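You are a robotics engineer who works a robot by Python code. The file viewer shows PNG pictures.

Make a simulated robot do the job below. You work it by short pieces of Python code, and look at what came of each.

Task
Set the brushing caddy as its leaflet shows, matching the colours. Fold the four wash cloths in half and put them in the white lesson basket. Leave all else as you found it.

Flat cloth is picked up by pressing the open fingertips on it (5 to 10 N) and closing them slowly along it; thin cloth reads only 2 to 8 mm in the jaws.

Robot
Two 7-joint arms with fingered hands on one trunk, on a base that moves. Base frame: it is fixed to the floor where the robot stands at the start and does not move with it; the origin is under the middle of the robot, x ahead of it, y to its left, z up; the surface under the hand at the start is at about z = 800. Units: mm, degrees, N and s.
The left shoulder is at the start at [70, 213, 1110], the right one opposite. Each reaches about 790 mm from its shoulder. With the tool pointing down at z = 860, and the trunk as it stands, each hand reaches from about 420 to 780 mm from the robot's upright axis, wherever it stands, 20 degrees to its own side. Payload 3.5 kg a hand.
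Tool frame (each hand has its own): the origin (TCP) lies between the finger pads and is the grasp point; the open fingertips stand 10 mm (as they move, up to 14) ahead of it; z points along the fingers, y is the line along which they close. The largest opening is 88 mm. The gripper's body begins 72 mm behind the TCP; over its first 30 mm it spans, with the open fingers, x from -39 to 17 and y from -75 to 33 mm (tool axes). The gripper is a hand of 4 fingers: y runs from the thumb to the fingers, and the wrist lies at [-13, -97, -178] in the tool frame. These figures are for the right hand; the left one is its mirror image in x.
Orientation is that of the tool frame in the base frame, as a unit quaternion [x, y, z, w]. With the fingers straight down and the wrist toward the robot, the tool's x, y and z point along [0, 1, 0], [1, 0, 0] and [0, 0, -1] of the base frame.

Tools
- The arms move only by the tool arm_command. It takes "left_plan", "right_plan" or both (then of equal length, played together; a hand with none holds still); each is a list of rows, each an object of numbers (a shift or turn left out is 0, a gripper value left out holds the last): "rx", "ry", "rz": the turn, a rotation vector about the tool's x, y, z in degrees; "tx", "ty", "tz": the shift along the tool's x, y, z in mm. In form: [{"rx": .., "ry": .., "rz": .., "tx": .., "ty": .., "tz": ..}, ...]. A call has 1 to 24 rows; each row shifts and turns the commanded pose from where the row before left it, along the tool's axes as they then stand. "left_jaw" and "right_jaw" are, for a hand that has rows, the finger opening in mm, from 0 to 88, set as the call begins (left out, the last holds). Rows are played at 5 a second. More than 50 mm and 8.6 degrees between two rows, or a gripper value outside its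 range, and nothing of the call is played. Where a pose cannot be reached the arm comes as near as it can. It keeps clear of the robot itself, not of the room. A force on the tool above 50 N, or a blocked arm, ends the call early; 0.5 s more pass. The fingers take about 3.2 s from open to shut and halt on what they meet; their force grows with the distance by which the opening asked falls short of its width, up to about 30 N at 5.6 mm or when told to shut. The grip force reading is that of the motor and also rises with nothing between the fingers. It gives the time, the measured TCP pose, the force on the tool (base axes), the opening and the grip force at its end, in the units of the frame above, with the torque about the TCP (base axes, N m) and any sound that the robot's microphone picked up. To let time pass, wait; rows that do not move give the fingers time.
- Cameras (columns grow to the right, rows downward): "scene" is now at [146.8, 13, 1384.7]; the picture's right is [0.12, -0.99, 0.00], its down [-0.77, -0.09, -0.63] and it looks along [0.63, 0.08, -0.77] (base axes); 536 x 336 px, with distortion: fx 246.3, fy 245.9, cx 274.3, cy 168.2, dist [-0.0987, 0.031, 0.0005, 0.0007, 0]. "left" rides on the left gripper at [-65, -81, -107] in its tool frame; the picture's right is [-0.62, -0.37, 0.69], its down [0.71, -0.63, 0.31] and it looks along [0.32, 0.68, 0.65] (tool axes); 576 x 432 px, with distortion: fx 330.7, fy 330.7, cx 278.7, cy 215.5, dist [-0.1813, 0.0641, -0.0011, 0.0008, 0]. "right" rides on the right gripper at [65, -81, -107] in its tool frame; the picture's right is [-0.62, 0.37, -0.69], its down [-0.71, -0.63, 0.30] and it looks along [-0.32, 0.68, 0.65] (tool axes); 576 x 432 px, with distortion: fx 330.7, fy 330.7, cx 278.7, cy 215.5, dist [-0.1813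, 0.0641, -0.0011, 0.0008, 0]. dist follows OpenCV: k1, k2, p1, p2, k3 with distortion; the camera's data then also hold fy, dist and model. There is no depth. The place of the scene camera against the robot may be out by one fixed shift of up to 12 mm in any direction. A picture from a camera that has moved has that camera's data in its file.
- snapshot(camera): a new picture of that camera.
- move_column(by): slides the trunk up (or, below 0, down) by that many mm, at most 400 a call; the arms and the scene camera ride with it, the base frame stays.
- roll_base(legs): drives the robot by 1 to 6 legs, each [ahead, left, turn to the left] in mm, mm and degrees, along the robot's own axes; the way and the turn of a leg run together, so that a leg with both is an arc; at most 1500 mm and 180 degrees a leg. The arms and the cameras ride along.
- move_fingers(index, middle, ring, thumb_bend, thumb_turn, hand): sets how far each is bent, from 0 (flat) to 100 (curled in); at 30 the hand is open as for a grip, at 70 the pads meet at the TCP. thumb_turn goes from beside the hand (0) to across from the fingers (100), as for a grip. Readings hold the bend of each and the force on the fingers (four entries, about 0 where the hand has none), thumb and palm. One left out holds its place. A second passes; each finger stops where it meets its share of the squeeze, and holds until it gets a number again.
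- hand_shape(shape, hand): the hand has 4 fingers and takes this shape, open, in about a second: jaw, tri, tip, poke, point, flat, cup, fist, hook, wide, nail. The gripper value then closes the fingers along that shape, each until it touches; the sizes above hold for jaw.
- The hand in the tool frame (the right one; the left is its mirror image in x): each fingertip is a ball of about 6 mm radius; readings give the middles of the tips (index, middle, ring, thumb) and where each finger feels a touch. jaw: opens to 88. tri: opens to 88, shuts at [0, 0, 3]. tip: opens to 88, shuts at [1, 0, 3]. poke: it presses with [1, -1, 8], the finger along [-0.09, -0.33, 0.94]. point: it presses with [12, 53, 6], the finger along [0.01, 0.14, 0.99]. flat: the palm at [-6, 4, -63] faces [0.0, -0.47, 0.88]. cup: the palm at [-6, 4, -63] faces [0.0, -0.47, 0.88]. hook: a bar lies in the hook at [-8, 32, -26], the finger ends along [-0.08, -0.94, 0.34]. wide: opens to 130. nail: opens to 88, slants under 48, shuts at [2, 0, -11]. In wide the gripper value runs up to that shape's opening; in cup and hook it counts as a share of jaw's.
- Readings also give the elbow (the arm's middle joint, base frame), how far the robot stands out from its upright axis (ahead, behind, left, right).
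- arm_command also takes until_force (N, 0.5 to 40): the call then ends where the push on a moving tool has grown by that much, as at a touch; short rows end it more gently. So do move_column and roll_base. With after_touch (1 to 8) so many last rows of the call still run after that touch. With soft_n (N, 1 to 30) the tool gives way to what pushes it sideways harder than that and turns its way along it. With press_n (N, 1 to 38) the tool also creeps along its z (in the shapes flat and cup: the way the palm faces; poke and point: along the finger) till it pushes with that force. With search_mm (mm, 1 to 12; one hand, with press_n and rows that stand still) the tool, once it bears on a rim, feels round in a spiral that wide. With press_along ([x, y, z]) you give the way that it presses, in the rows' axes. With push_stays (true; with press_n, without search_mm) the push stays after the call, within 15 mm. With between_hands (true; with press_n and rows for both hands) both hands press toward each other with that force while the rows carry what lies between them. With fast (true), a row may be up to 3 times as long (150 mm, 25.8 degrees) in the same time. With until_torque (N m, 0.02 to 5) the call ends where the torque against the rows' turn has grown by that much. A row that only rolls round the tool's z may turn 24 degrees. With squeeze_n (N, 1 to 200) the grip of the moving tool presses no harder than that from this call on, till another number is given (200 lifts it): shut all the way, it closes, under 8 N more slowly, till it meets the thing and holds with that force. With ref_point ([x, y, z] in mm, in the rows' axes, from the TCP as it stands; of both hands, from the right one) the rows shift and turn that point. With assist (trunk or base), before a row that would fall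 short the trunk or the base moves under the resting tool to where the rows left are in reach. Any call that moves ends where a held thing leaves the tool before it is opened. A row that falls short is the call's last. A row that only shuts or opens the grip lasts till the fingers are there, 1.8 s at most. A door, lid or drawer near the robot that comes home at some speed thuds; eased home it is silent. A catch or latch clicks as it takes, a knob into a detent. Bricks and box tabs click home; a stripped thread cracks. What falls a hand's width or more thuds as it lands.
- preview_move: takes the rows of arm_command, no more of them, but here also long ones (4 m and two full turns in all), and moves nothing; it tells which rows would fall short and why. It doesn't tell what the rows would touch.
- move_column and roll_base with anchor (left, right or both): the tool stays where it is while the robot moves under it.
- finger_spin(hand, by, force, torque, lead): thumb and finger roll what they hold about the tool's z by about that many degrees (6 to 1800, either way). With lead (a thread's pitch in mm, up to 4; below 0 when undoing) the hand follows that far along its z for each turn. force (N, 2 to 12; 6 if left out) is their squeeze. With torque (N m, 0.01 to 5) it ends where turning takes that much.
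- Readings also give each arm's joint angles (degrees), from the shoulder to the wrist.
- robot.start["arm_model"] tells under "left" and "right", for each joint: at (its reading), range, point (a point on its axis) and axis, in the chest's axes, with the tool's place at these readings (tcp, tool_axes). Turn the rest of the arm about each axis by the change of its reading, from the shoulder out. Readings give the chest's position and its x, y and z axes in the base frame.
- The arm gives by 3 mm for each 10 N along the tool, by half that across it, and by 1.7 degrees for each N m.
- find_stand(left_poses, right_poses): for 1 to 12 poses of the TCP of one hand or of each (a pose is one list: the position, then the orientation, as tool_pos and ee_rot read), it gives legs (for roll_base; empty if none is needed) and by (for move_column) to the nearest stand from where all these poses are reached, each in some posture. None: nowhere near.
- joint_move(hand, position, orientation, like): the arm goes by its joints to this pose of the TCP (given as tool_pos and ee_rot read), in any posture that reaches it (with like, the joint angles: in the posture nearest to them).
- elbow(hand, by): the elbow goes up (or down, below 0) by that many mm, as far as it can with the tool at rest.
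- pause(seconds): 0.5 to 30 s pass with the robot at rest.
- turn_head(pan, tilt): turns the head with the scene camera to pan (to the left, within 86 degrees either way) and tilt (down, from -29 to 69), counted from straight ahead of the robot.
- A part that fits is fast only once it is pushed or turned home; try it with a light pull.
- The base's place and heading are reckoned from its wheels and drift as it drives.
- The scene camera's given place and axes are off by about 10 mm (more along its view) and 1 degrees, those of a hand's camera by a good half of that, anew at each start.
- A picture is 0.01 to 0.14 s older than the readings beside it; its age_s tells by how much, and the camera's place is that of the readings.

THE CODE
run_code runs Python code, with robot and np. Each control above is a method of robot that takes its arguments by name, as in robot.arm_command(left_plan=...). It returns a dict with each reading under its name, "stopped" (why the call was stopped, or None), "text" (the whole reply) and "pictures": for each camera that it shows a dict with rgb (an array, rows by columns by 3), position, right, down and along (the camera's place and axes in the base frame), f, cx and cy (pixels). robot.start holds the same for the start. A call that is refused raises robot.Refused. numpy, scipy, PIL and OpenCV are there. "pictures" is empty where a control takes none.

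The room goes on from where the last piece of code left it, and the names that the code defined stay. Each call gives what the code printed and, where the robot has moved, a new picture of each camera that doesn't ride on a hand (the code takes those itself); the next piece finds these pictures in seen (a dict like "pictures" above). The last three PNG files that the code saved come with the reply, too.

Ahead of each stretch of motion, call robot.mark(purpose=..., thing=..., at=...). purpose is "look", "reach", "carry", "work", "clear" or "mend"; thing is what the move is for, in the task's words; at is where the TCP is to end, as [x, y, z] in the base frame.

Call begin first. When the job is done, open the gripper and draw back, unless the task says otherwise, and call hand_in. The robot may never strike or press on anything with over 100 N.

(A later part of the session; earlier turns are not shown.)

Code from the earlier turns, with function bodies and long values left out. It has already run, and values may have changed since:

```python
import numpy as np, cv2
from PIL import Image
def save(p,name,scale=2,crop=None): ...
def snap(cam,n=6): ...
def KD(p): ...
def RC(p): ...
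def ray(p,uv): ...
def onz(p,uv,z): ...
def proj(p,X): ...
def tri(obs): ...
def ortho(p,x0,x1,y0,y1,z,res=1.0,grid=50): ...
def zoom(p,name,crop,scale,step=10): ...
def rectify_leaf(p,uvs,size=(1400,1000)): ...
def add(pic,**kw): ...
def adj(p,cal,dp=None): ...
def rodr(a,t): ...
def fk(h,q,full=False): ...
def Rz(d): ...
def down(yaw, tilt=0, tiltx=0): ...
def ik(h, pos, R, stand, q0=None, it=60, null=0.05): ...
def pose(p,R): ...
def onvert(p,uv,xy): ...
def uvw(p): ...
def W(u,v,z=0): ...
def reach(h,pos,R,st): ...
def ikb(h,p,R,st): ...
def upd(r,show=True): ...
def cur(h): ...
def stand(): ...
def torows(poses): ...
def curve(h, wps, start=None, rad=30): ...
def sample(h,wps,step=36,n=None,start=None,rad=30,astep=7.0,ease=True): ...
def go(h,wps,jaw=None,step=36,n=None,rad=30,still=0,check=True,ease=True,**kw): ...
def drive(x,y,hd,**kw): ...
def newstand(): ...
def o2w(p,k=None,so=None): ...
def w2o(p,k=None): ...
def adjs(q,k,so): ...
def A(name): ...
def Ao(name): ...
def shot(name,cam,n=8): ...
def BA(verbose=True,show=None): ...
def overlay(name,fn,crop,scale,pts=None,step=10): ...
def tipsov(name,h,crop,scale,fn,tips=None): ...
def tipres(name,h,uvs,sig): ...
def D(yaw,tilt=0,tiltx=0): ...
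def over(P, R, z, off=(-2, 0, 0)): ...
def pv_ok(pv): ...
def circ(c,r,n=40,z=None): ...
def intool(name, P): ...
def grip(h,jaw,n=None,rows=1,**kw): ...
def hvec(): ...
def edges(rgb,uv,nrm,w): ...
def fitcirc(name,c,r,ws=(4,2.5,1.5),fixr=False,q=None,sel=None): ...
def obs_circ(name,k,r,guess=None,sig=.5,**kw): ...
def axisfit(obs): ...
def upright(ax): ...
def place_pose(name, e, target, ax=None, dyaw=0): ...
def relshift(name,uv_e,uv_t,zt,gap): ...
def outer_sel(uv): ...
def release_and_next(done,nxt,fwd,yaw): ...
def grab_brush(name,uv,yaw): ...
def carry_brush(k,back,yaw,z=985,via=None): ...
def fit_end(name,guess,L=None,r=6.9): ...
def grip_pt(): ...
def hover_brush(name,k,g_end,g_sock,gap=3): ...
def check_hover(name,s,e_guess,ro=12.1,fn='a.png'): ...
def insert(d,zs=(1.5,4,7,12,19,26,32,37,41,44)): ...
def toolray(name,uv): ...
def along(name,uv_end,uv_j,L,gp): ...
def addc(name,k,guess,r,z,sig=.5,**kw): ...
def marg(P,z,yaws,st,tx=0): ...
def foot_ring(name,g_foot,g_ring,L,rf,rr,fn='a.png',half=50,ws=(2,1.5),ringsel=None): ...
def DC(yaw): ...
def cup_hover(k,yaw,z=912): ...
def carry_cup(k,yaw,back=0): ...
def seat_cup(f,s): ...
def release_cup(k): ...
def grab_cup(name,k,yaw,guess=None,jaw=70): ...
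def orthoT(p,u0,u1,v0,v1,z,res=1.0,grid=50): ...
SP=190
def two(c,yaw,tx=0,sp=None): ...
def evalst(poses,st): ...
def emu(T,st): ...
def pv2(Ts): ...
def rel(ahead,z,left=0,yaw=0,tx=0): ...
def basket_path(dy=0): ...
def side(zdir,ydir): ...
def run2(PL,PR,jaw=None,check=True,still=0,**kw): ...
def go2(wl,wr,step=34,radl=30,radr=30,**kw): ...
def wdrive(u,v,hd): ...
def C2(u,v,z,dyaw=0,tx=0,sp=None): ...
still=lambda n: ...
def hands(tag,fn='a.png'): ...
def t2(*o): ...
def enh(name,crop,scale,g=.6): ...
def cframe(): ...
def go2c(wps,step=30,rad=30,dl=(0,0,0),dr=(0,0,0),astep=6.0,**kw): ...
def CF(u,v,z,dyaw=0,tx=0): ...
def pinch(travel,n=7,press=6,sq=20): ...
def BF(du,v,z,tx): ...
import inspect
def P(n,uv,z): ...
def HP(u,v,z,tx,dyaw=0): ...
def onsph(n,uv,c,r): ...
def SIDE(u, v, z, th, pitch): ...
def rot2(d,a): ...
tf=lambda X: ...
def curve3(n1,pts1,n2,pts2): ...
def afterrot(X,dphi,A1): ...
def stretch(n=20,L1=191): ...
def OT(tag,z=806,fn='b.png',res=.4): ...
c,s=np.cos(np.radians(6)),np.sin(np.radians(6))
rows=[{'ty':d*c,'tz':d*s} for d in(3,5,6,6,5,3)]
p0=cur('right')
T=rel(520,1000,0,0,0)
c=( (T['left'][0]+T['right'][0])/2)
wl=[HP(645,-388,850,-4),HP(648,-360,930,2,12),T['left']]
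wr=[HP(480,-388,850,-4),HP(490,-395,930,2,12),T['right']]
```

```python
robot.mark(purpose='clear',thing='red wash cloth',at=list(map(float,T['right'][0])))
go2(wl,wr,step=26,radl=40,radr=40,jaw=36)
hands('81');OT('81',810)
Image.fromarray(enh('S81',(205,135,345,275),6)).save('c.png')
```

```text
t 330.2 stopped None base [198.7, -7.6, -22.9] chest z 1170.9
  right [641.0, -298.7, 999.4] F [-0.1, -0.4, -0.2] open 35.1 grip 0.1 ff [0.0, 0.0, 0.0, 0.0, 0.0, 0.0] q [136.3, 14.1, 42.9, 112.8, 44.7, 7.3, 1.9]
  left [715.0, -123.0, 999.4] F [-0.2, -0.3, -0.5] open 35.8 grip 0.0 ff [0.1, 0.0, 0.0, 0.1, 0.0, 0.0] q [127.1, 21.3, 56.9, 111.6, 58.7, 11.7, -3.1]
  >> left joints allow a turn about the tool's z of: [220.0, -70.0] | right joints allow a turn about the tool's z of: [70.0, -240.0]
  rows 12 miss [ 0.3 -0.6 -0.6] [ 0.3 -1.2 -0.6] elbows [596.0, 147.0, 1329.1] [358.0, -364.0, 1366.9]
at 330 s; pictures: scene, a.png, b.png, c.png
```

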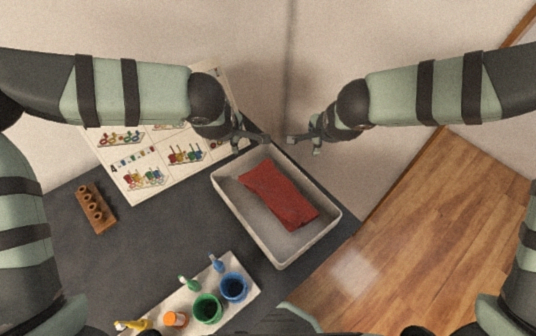

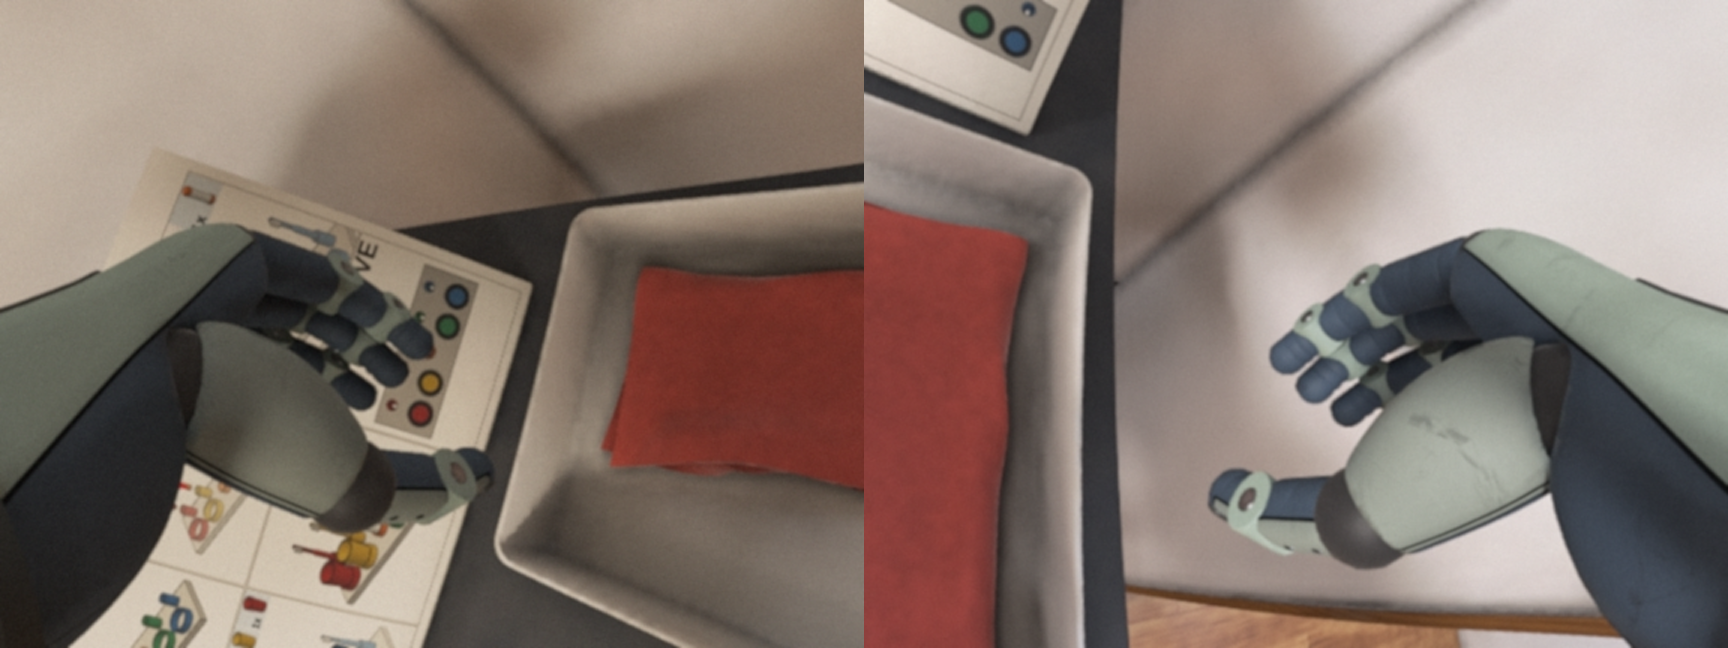

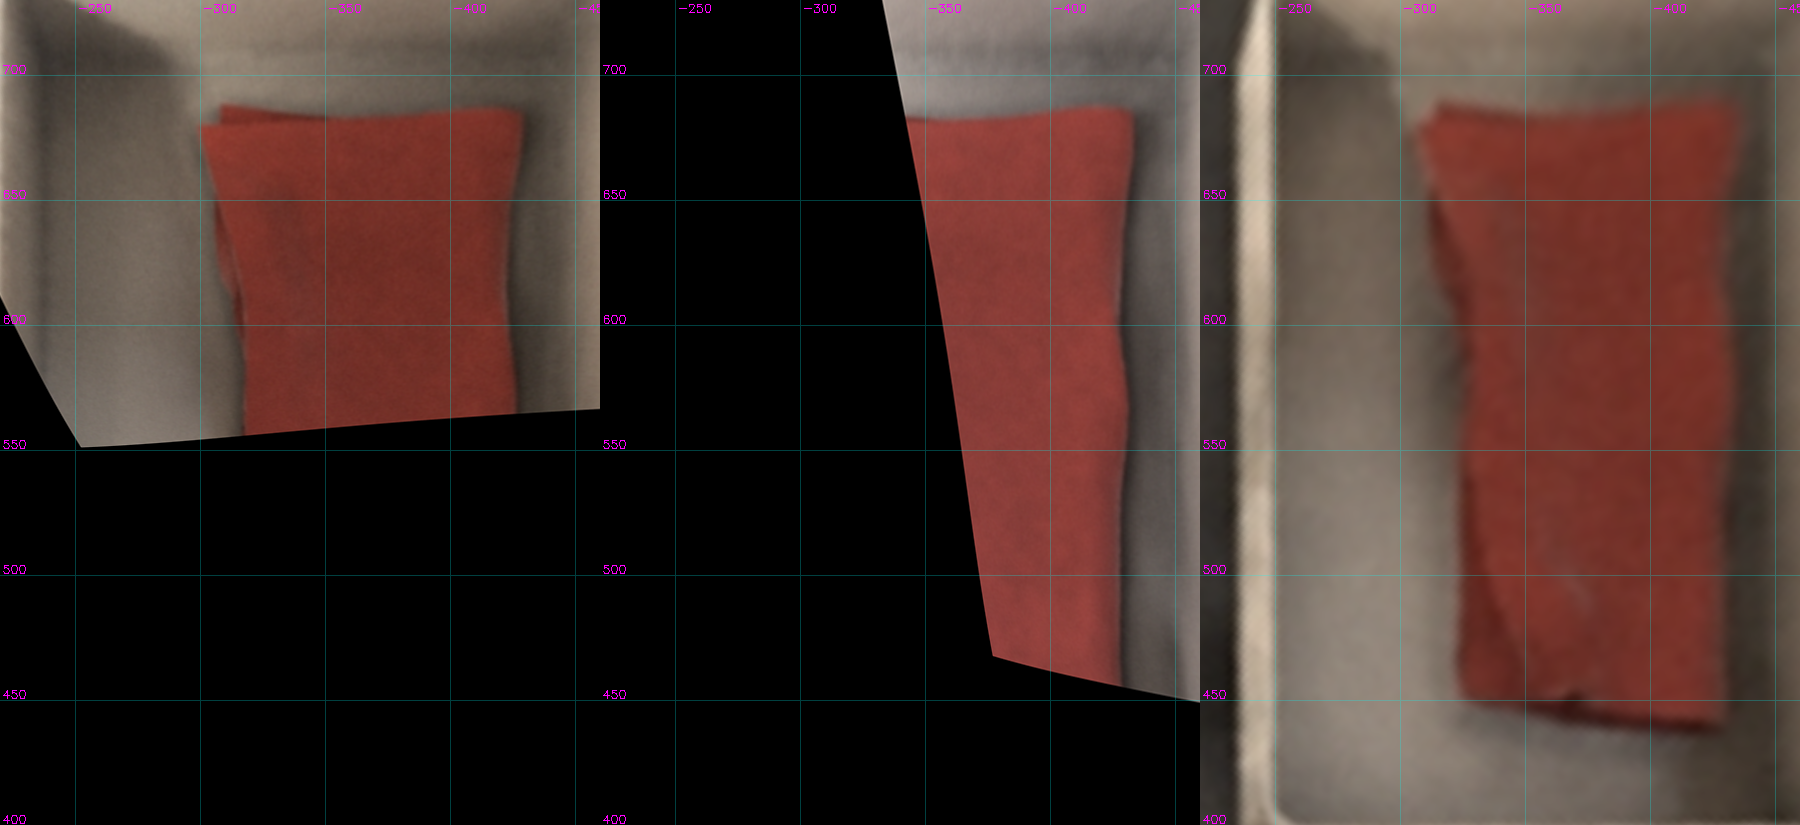

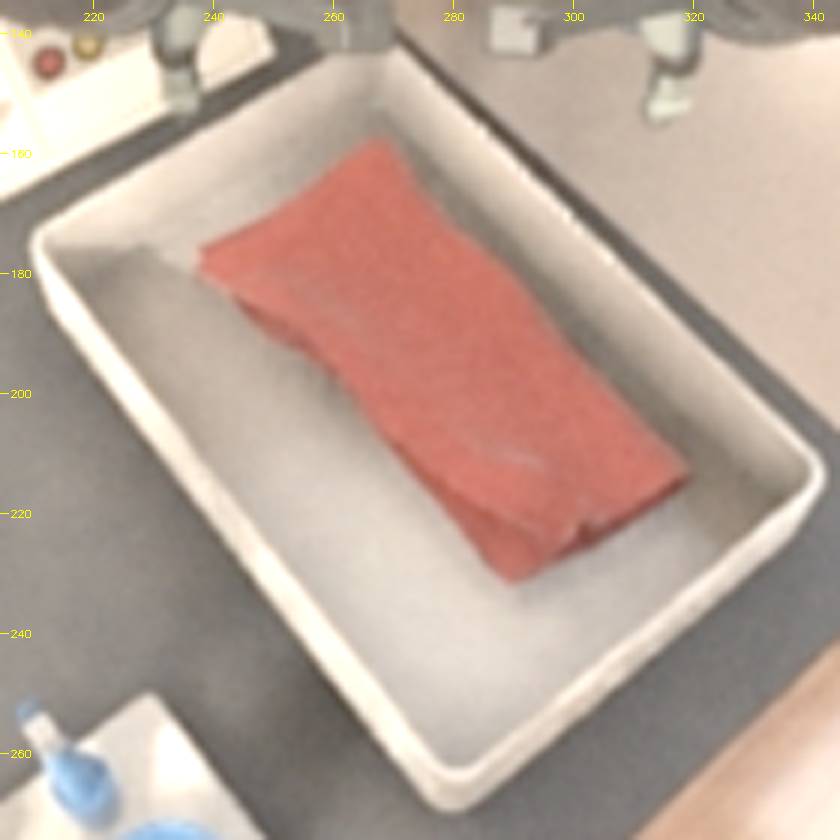

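```python
robot.mark(purpose='reach',thing='green wash cloth',at=list(map(float,w2o(W(670,310,1000)))))
r=wdrive(155,420,-2)
shot('S82','scene',6)
Image.fromarray(orthoT(A('S82'),300,1000,-100,900,801,1.0)).save('a.png')
```

```text
t 333.2 stopped None base [37.6, 446.6, 12.9] chest z 1170.8
  right [570.2, 470.9, 997.8] F [-0.1, -0.5, 0.2] open 35.1 grip 0.0 ff [0.0, 0.0, 0.1, 0.1, 0.0, 0.0] q [136.1, 14.0, 42.9, 112.7, 44.7, 7.3, 2.0]
  left [527.6, 655.8, 998.9] F [0.2, -0.3, -0.6] open 35.8 grip 0.0 ff [0.0, 0.0, 0.0, 0.1, 0.0, 0.1] q [127.0, 21.3, 56.9, 111.5, 58.6, 11.7, -3.2]
at 333 s; pictures: scene, a.png
```

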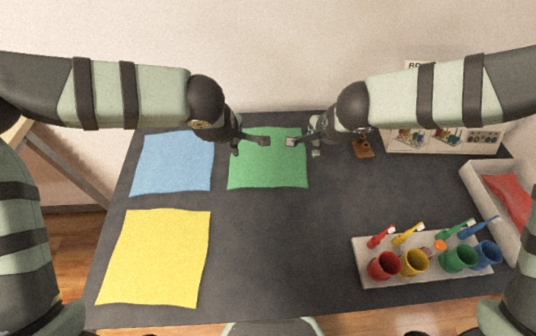

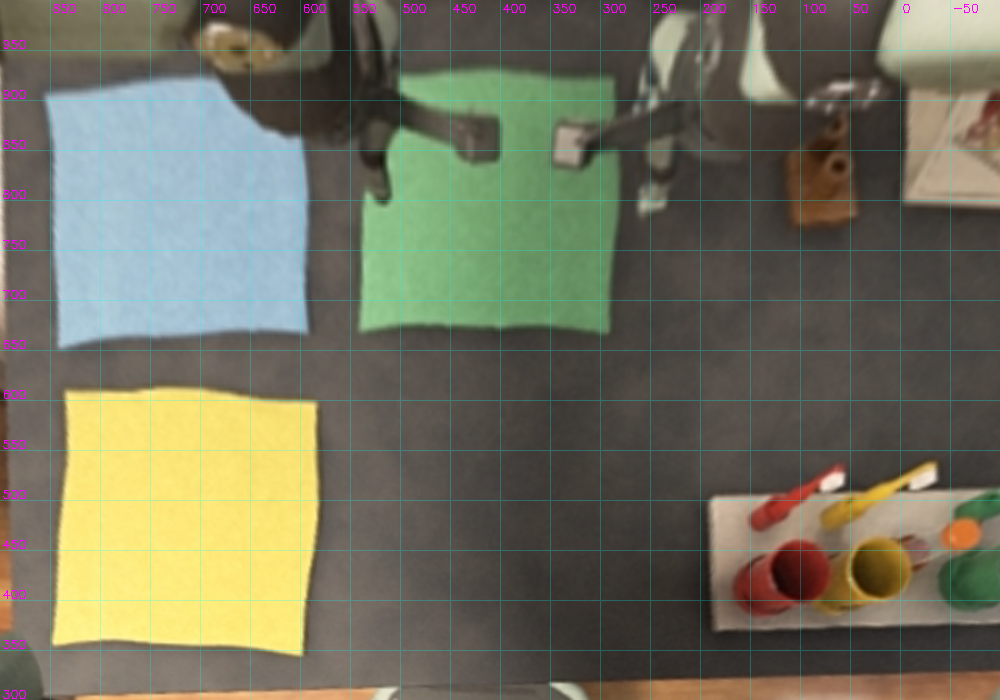

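```python
Ta=C2(735,413,905,-1,0,194);Tb=C2(755,413,845,-1,0,194)
robot.mark(purpose='reach',thing='green wash cloth',at=list(map(float,C2(755,413,812,-1,0,194)['right'][0])))
go2([Ta['left'],Tb['left']],[Ta['right'],Tb['right']],step=26,radl=40,radr=40,jaw=36)
hands('83')
Image.fromarray(np.hstack([orthoT(A(k+'83'),630,960,250,580,802,0.55) for k in'LRS'])).save('b.png')
```

```text
t 336.1 stopped None base [37.5, 446.8, 12.9] chest z 1171.6
  right [645.0, 503.0, 846.2] F [0.6, -0.5, -0.4] open 35.2 grip 0.1 ff [0.1, 0.2, 0.0, 0.1, 0.0, 0.1] q [108.7, 4.1, 34.1, 84.2, 31.0, 13.7, -8.7]
  left [596.7, 691.4, 845.0] F [0.1, -0.2, -0.7] open 35.8 grip 0.0 ff [0.0, 0.0, 0.0, 0.0, 0.0, 0.0] q [103.3, 15.7, 46.9, 86.3, 40.0, 20.3, -18.4]
  >> left joints allow a turn about the tool's z of: [110.0, -60.0] | right joints allow a turn about the tool's z of: [60.0, -100.0]
  rows 9 miss [-1.3  1.2  0. ] [-0.5  0.9  1.2] elbows [326.0, 794.0, 1218.9] [437.1, 316.1, 1243.9]
at 336 s; pictures: scene, a.png, b.png
```

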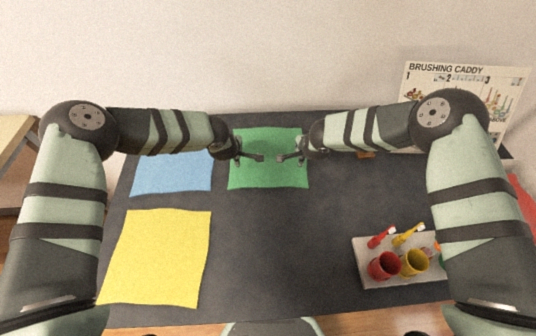

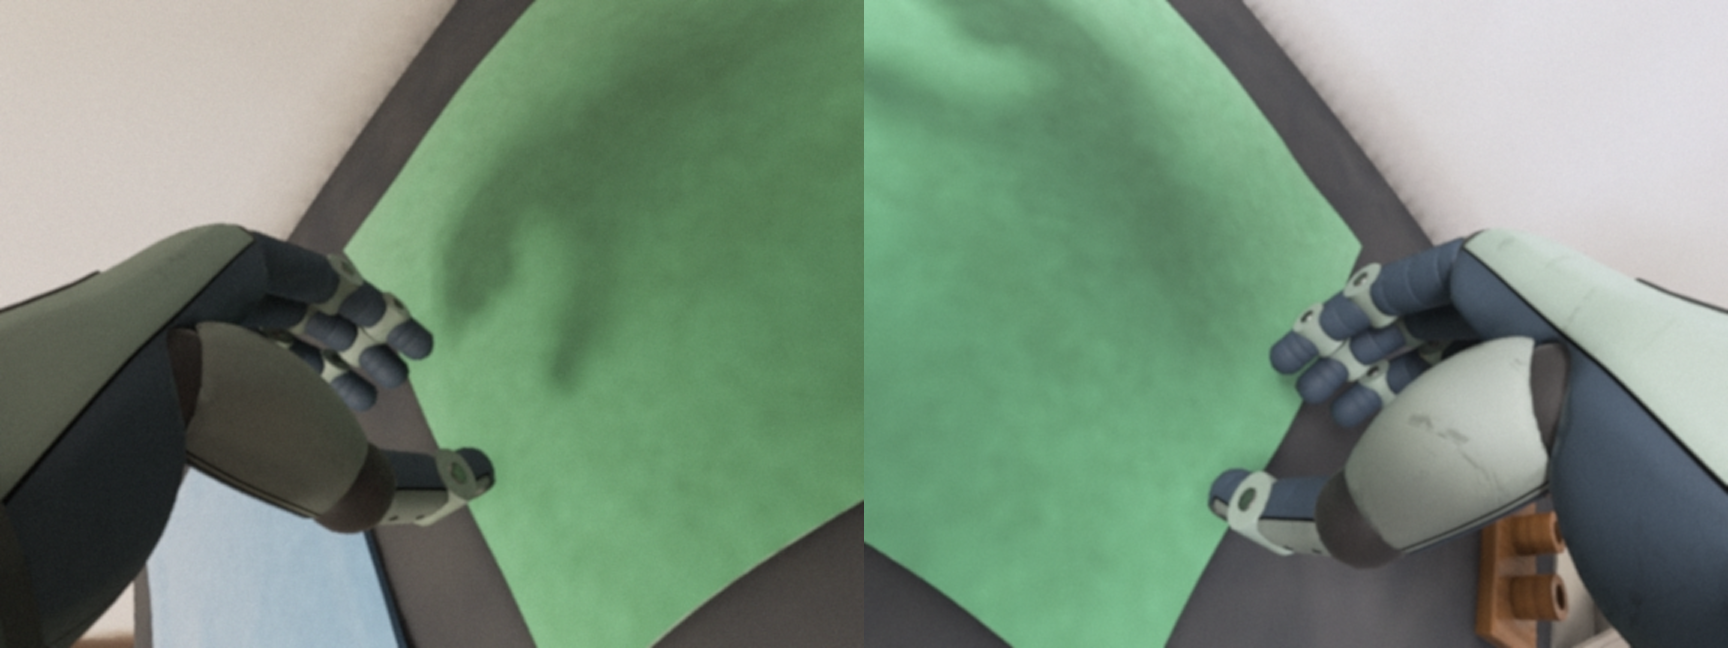

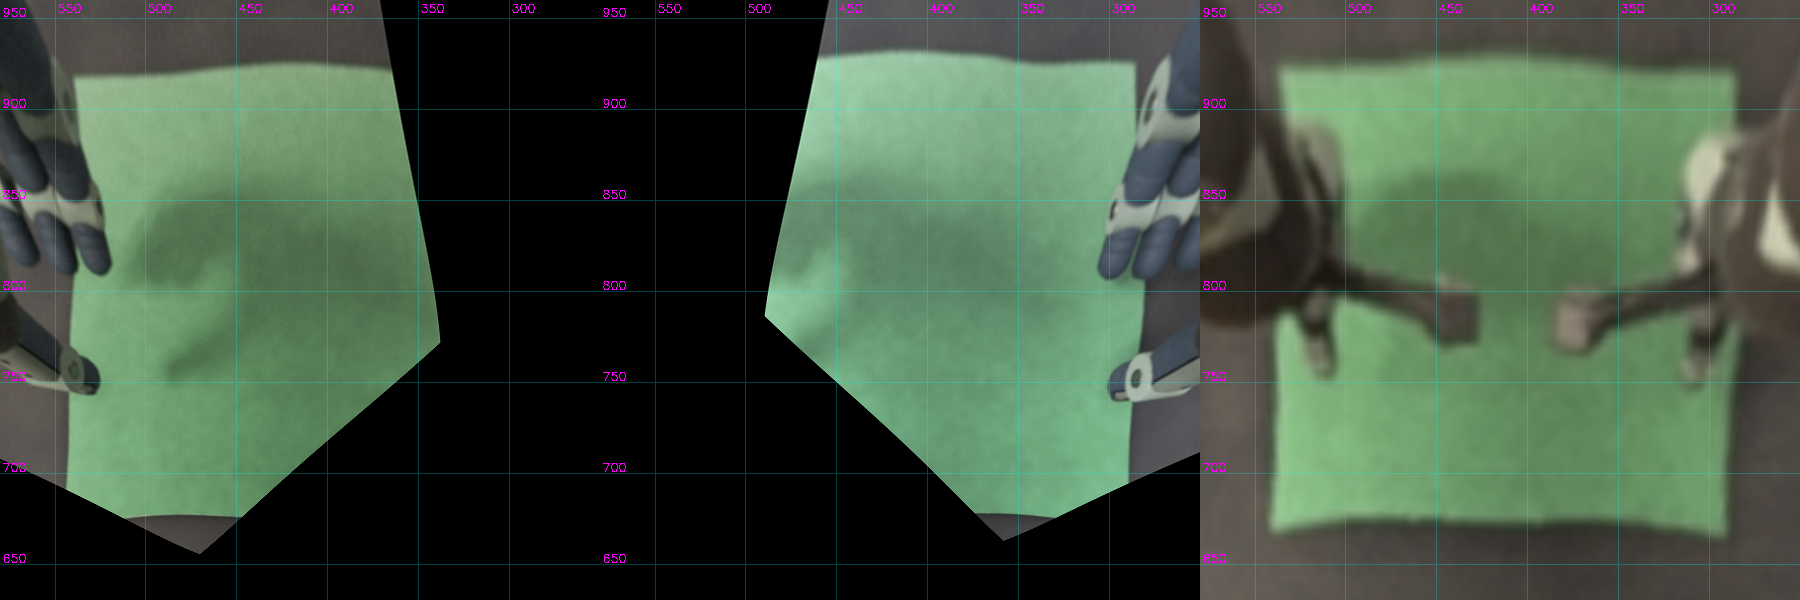

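```python
wl=[CF(757.5,512,816,-1,0)];wr=[CF(759.5,316,816,-1,0)]
go2(wl,wr,step=12)
robot.mark(purpose='work',thing='green wash cloth',at=list(map(float,CF(772,316,811,-1,0)[0])))
r=upd(robot.arm_command(left_plan=still(5),right_plan=still(5),press_n=6))
pinch(13)
print([uvw(o2w(cur(h)[0])).round(1) for h in('left','right')])
hands('84')
Image.fromarray(np.hstack([orthoT(A(k+'84'),630,960,250,580,802,0.55) for k in'LRS'])).save('b.png')
```

```text
t 337.3 stopped None base [37.5, 446.8, 12.9] chest z 1171.6
  right [651.9, 503.8, 816.2] F [0.3, -0.3, -0.1] open 35.2 grip 0.0 ff [0.0, 0.0, 0.0, 0.0, 0.1, 0.0] q [103.7, 2.7, 32.5, 78.9, 28.7, 13.8, -10.1]
  left [598.2, 691.9, 816.1] F [-0.1, -0.3, -0.8] open 35.8 grip 0.2 ff [0.0, 0.1, 0.1, 0.0, 0.0, 0.0] q [99.5, 14.4, 45.3, 82.9, 36.8, 21.4, -19.5]
  >> left joints allow a turn about the tool's z of: [100.0, -60.0] | right joints allow a turn about the tool's z of: [50.0, -90.0]
  rows 4 miss [-0.1 -0.5  0.1] [0.4 0.1 0.2] elbows [330.9, 787.9, 1200.0] [440.0, 323.9, 1218.0]
t 338.8 stopped None base [37.5, 446.8, 12.9] chest z 1171.6
  right [652.5, 503.5, 811.4] F [0.1, -0.6, 6.4] open 34.7 grip 0.0 ff [0.0, 0.0, 0.0, 0.1, 0.1, 0.0] q [102.5, 2.3, 32.2, 77.5, 28.2, 13.8, -10.3]
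  left [598.6, 692.6, 808.1] F [-0.5, -0.2, 7.4] open 36.3 grip 0.0 ff [0.0, 0.0, 0.0, 0.0, 0.1, 0.0] q [98.1, 13.8, 44.8, 81.2, 35.6, 21.4, -20.0]
  >> left joints allow a turn about the tool's z of: [100.0, -60.0] | right joints allow a turn about the tool's z of: [50.0, -90.0]
t 340.9 stopped None base [37.5, 446.8, 12.9] chest z 1171.5
  right [665.5, 507.7, 811.6] F [-1.1, 0.0, 7.1] open 3.5 grip 19.8 ff [0.0, 0.0, 0.0, 0.0, 0.1, 0.1] q [101.4, 1.5, 31.8, 73.2, 27.5, 11.2, -11.6]
  left [611.6, 695.3, 807.5] F [-0.8, -1.3, 4.5] open 7.0 grip 19.7 ff [0.0, 0.1, 0.1, 0.0, 0.1, 0.0] q [97.3, 12.6, 44.6, 77.1, 34.8, 19.0, -21.4]
  >> left joints allow a turn about the tool's z of: [90.0, -50.0] | right joints allow a turn about the tool's z of: [50.0, -80.0]
[[-3.1, -0.3, 1.9], [8.9, 0.1, 0.8], [23.7, -0.5, -0.6], [0.0, -14.7, 1.0]] [[5.5, -4.3, 1.4], [-9.3, 1.3, 1.7], [-22.5, -1.2, 0.6], [0.8, -18.0, 1.9]]
[array([771.1, 511.4, 807.5]), array([774. , 316.2, 811.6])]
at 341 s; pictures: scene, a.png, b.png
```

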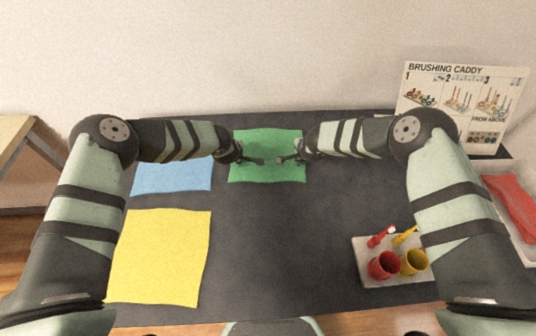

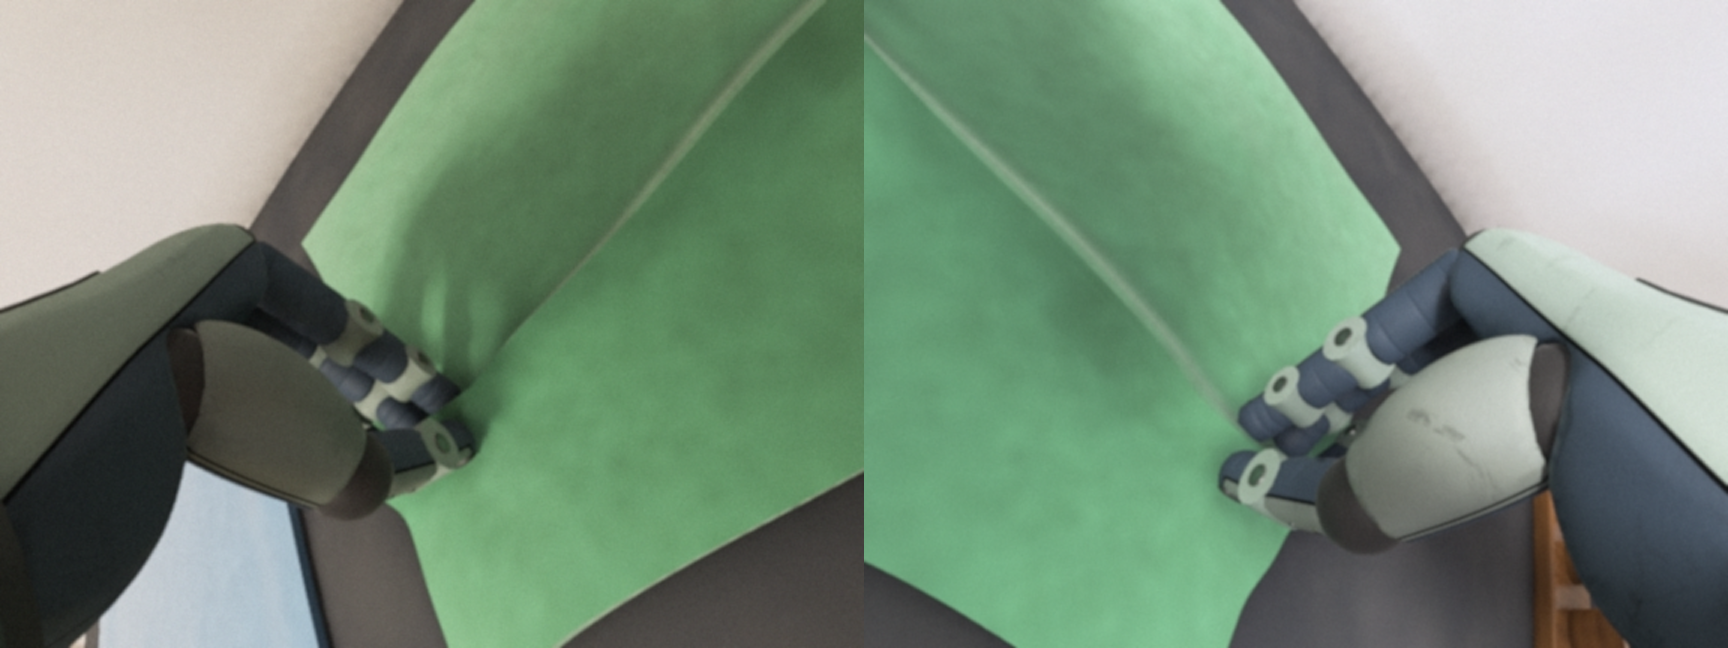

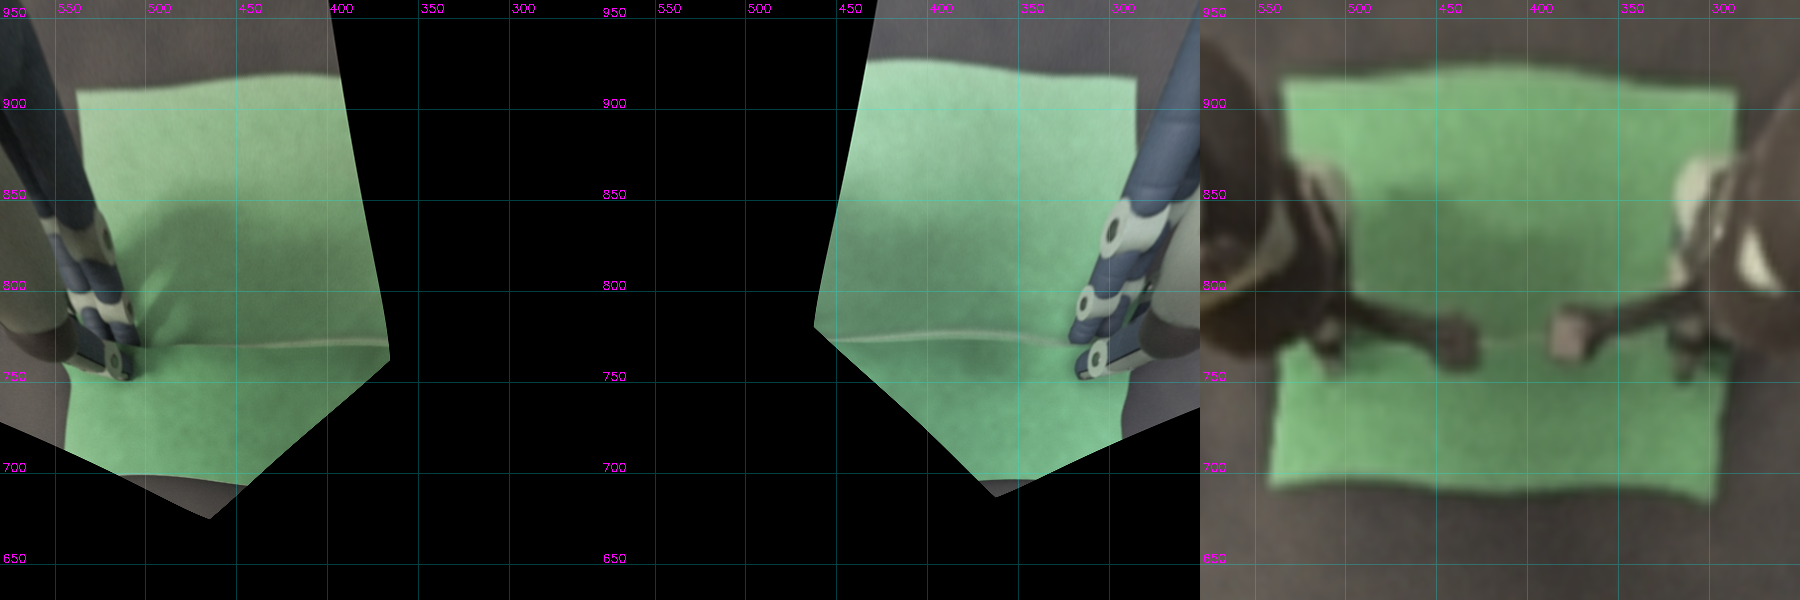

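```python
def RF(ahead,z,left,yaw,tx):
    s=stand();return np.array([s[0],s[1],0])+Rz(s[2])@np.array([ahead,left,z]),down(s[2]+yaw,0,tx)
wps=[CF(775,414,880,-1,0),CF(740,425,985,-14,4),RF(460,1050,100,-52,10)]
robot.mark(purpose='carry',thing='green wash cloth',at=list(map(float,wps[-1][0])))
go2c(wps,step=24,rad=50)
hands('85')
Image.fromarray(enh('S85',(130,60,340,260),5)).save('b.png')
```

```text
t 344.7 stopped None base [37.5, 446.8, 12.9] chest z 1171.6
  right [405.6, 569.9, 1049.2] F [2.4, 2.2, 0.1] open 0.0 grip 20.2 ff [0.0, 0.1, 0.1, 0.0, 0.0, 0.0] q [140.0, -14.8, 70.6, 98.3, 80.5, -34.7, 62.3]
  left [522.2, 725.7, 1046.3] F [-1.7, -2.8, -1.2] open 0.0 grip 20.0 ff [0.1, 0.1, 0.0, 0.0, 0.0, 0.0] q [135.0, 32.0, 43.3, 94.5, 36.6, -30.3, -71.1]
  >> left joints allow a turn about the tool's z of: [100.0, -100.0] | right joints allow a turn about the tool's z of: [0.0, -260.0]
  rows 16 miss [-0.3  0.9 -2.3] [ 0.9  0.8 -2.2] elbows [223.0, 851.8, 1340.9] [314.1, 397.0, 1379.1]
at 345 s; pictures: scene, a.png, b.png
```

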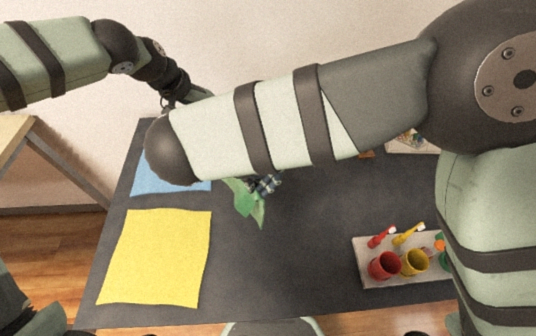

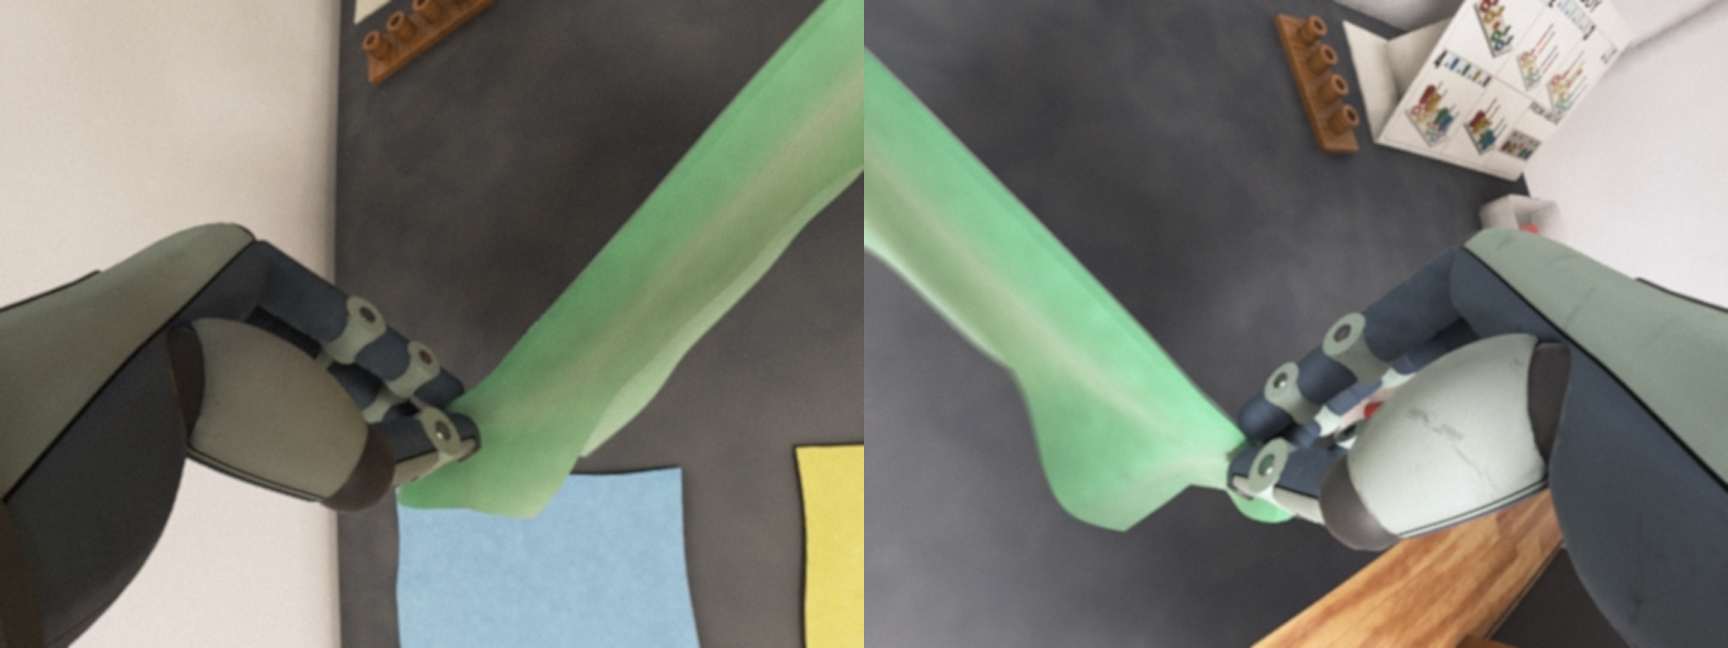

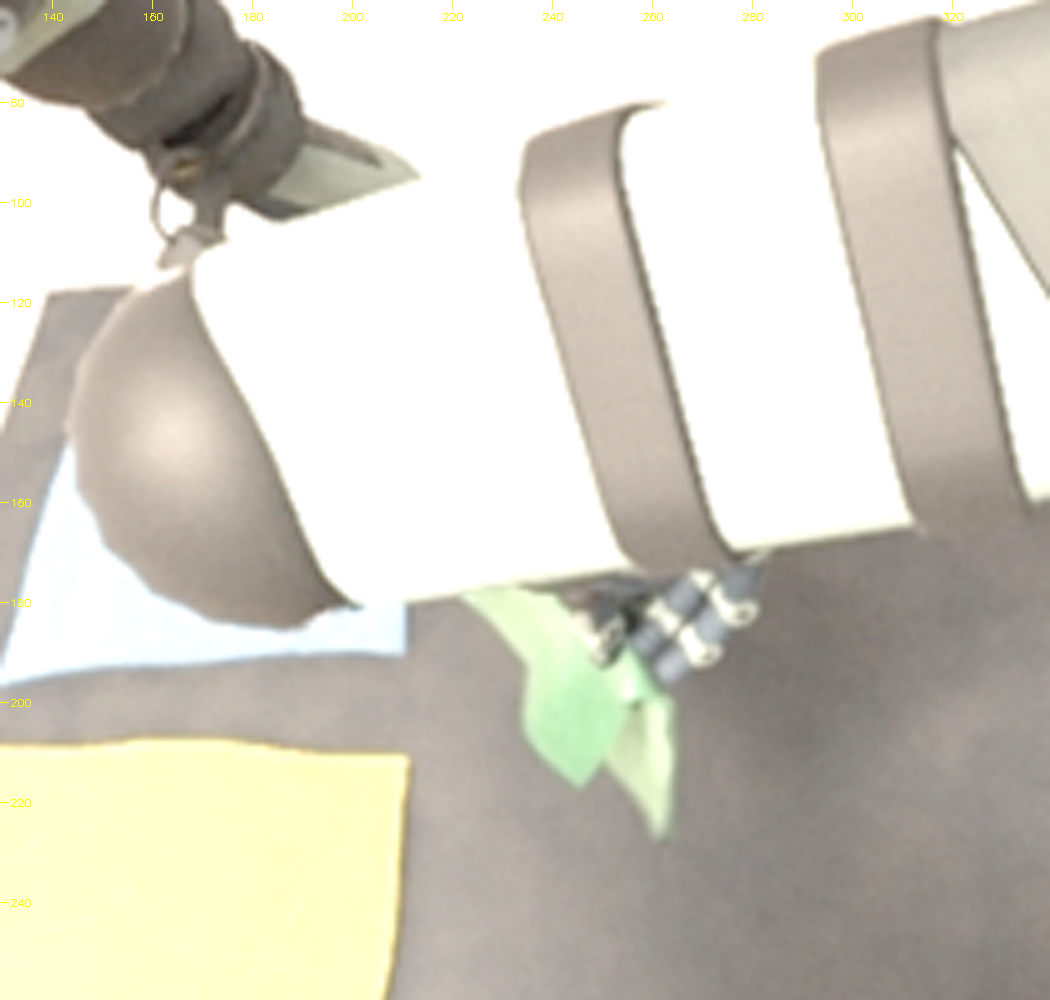

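```python
robot.mark(purpose='carry',thing='green wash cloth',at=list(map(float,w2o(W(518,-264,1050)))))
r=wdrive(190,-60,-38)
print([uvw(o2w(cur(h)[0])).round(1) for h in('left','right')])
hands('86')
Image.fromarray(np.hstack([orthoT(A(k),340,800,-520,-120,855,0.6) for k in('S81','S86','L86','R86')])).save('b.png')
```

```text
t 348.5 stopped None base [206.8, -1.5, -21.8] chest z 1171.7
  right [575.5, -112.4, 1049.0] F [2.8, 0.7, -0.4] open 0.0 grip 20.4 ff [0.0, 0.0, 0.0, 0.0, 0.0, 0.1] q [140.0, -14.8, 70.6, 98.3, 80.5, -34.7, 62.4]
  left [760.2, -50.5, 1046.0] F [-2.8, -1.3, -1.0] open 0.0 grip 20.3 ff [0.0, 0.0, 0.0, 0.0, 0.0, 0.1] q [135.0, 32.2, 43.3, 94.6, 36.6, -30.2, -71.0]
[array([ 719.3, -247.3, 1046. ]), array([ 524.9, -258.7, 1049. ])]
at 349 s; pictures: scene, a.png
```

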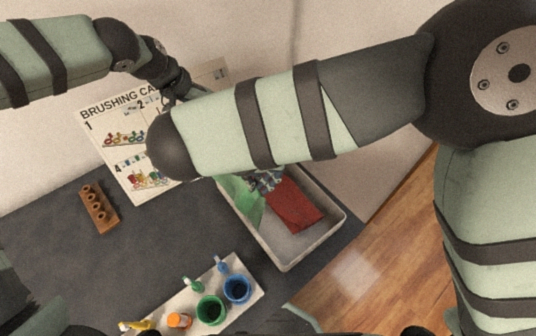

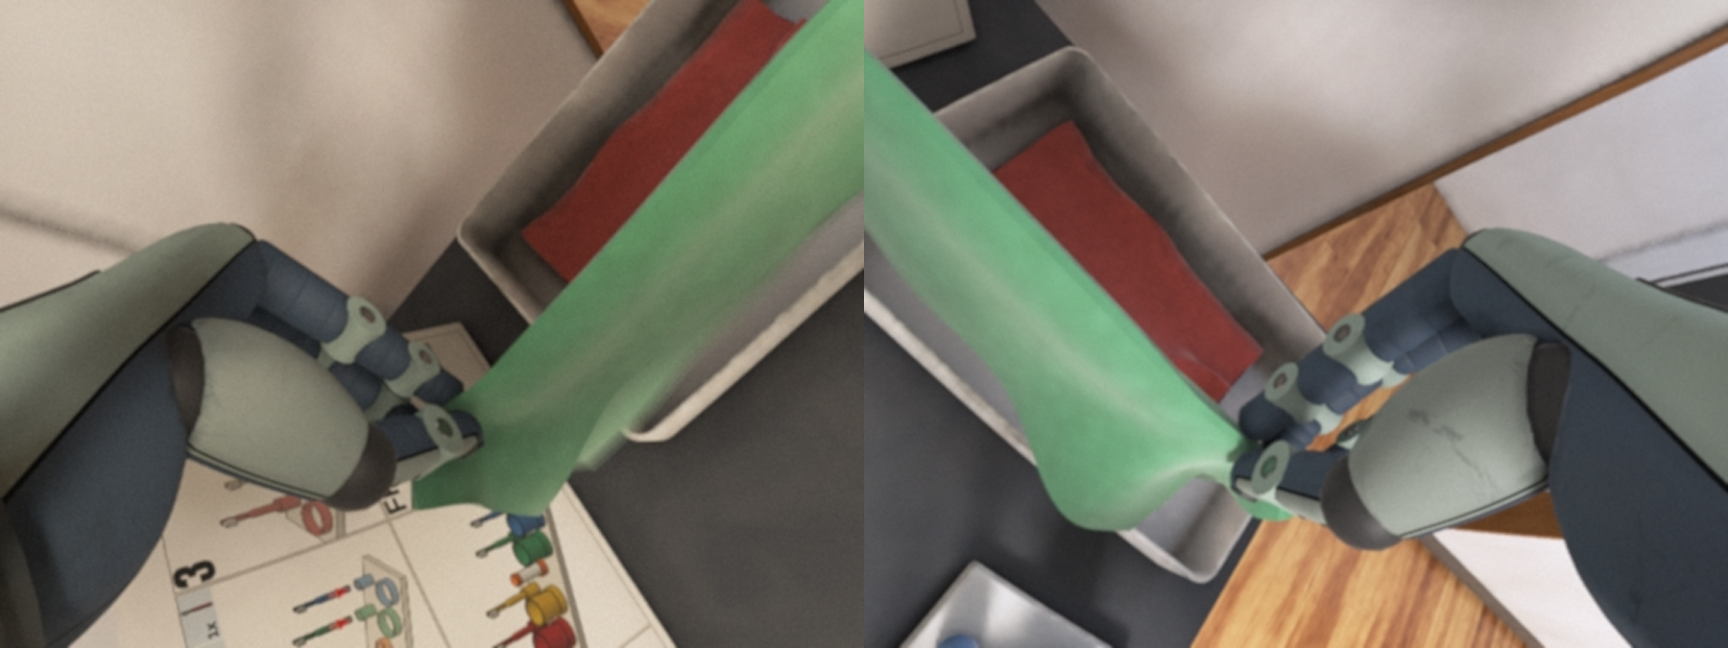

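```python
hands('86','d.png')
Image.fromarray(np.hstack([orthoT(A(k),340,800,-520,-120,855,0.85) for k in('S81','S86','L86','R86')])).save('c.png')
Image.fromarray(enh('S86',(190,150,330,280),6)).save('e.png')
```

```text
at 351 s; pictures: d.png, c.png, e.png
```

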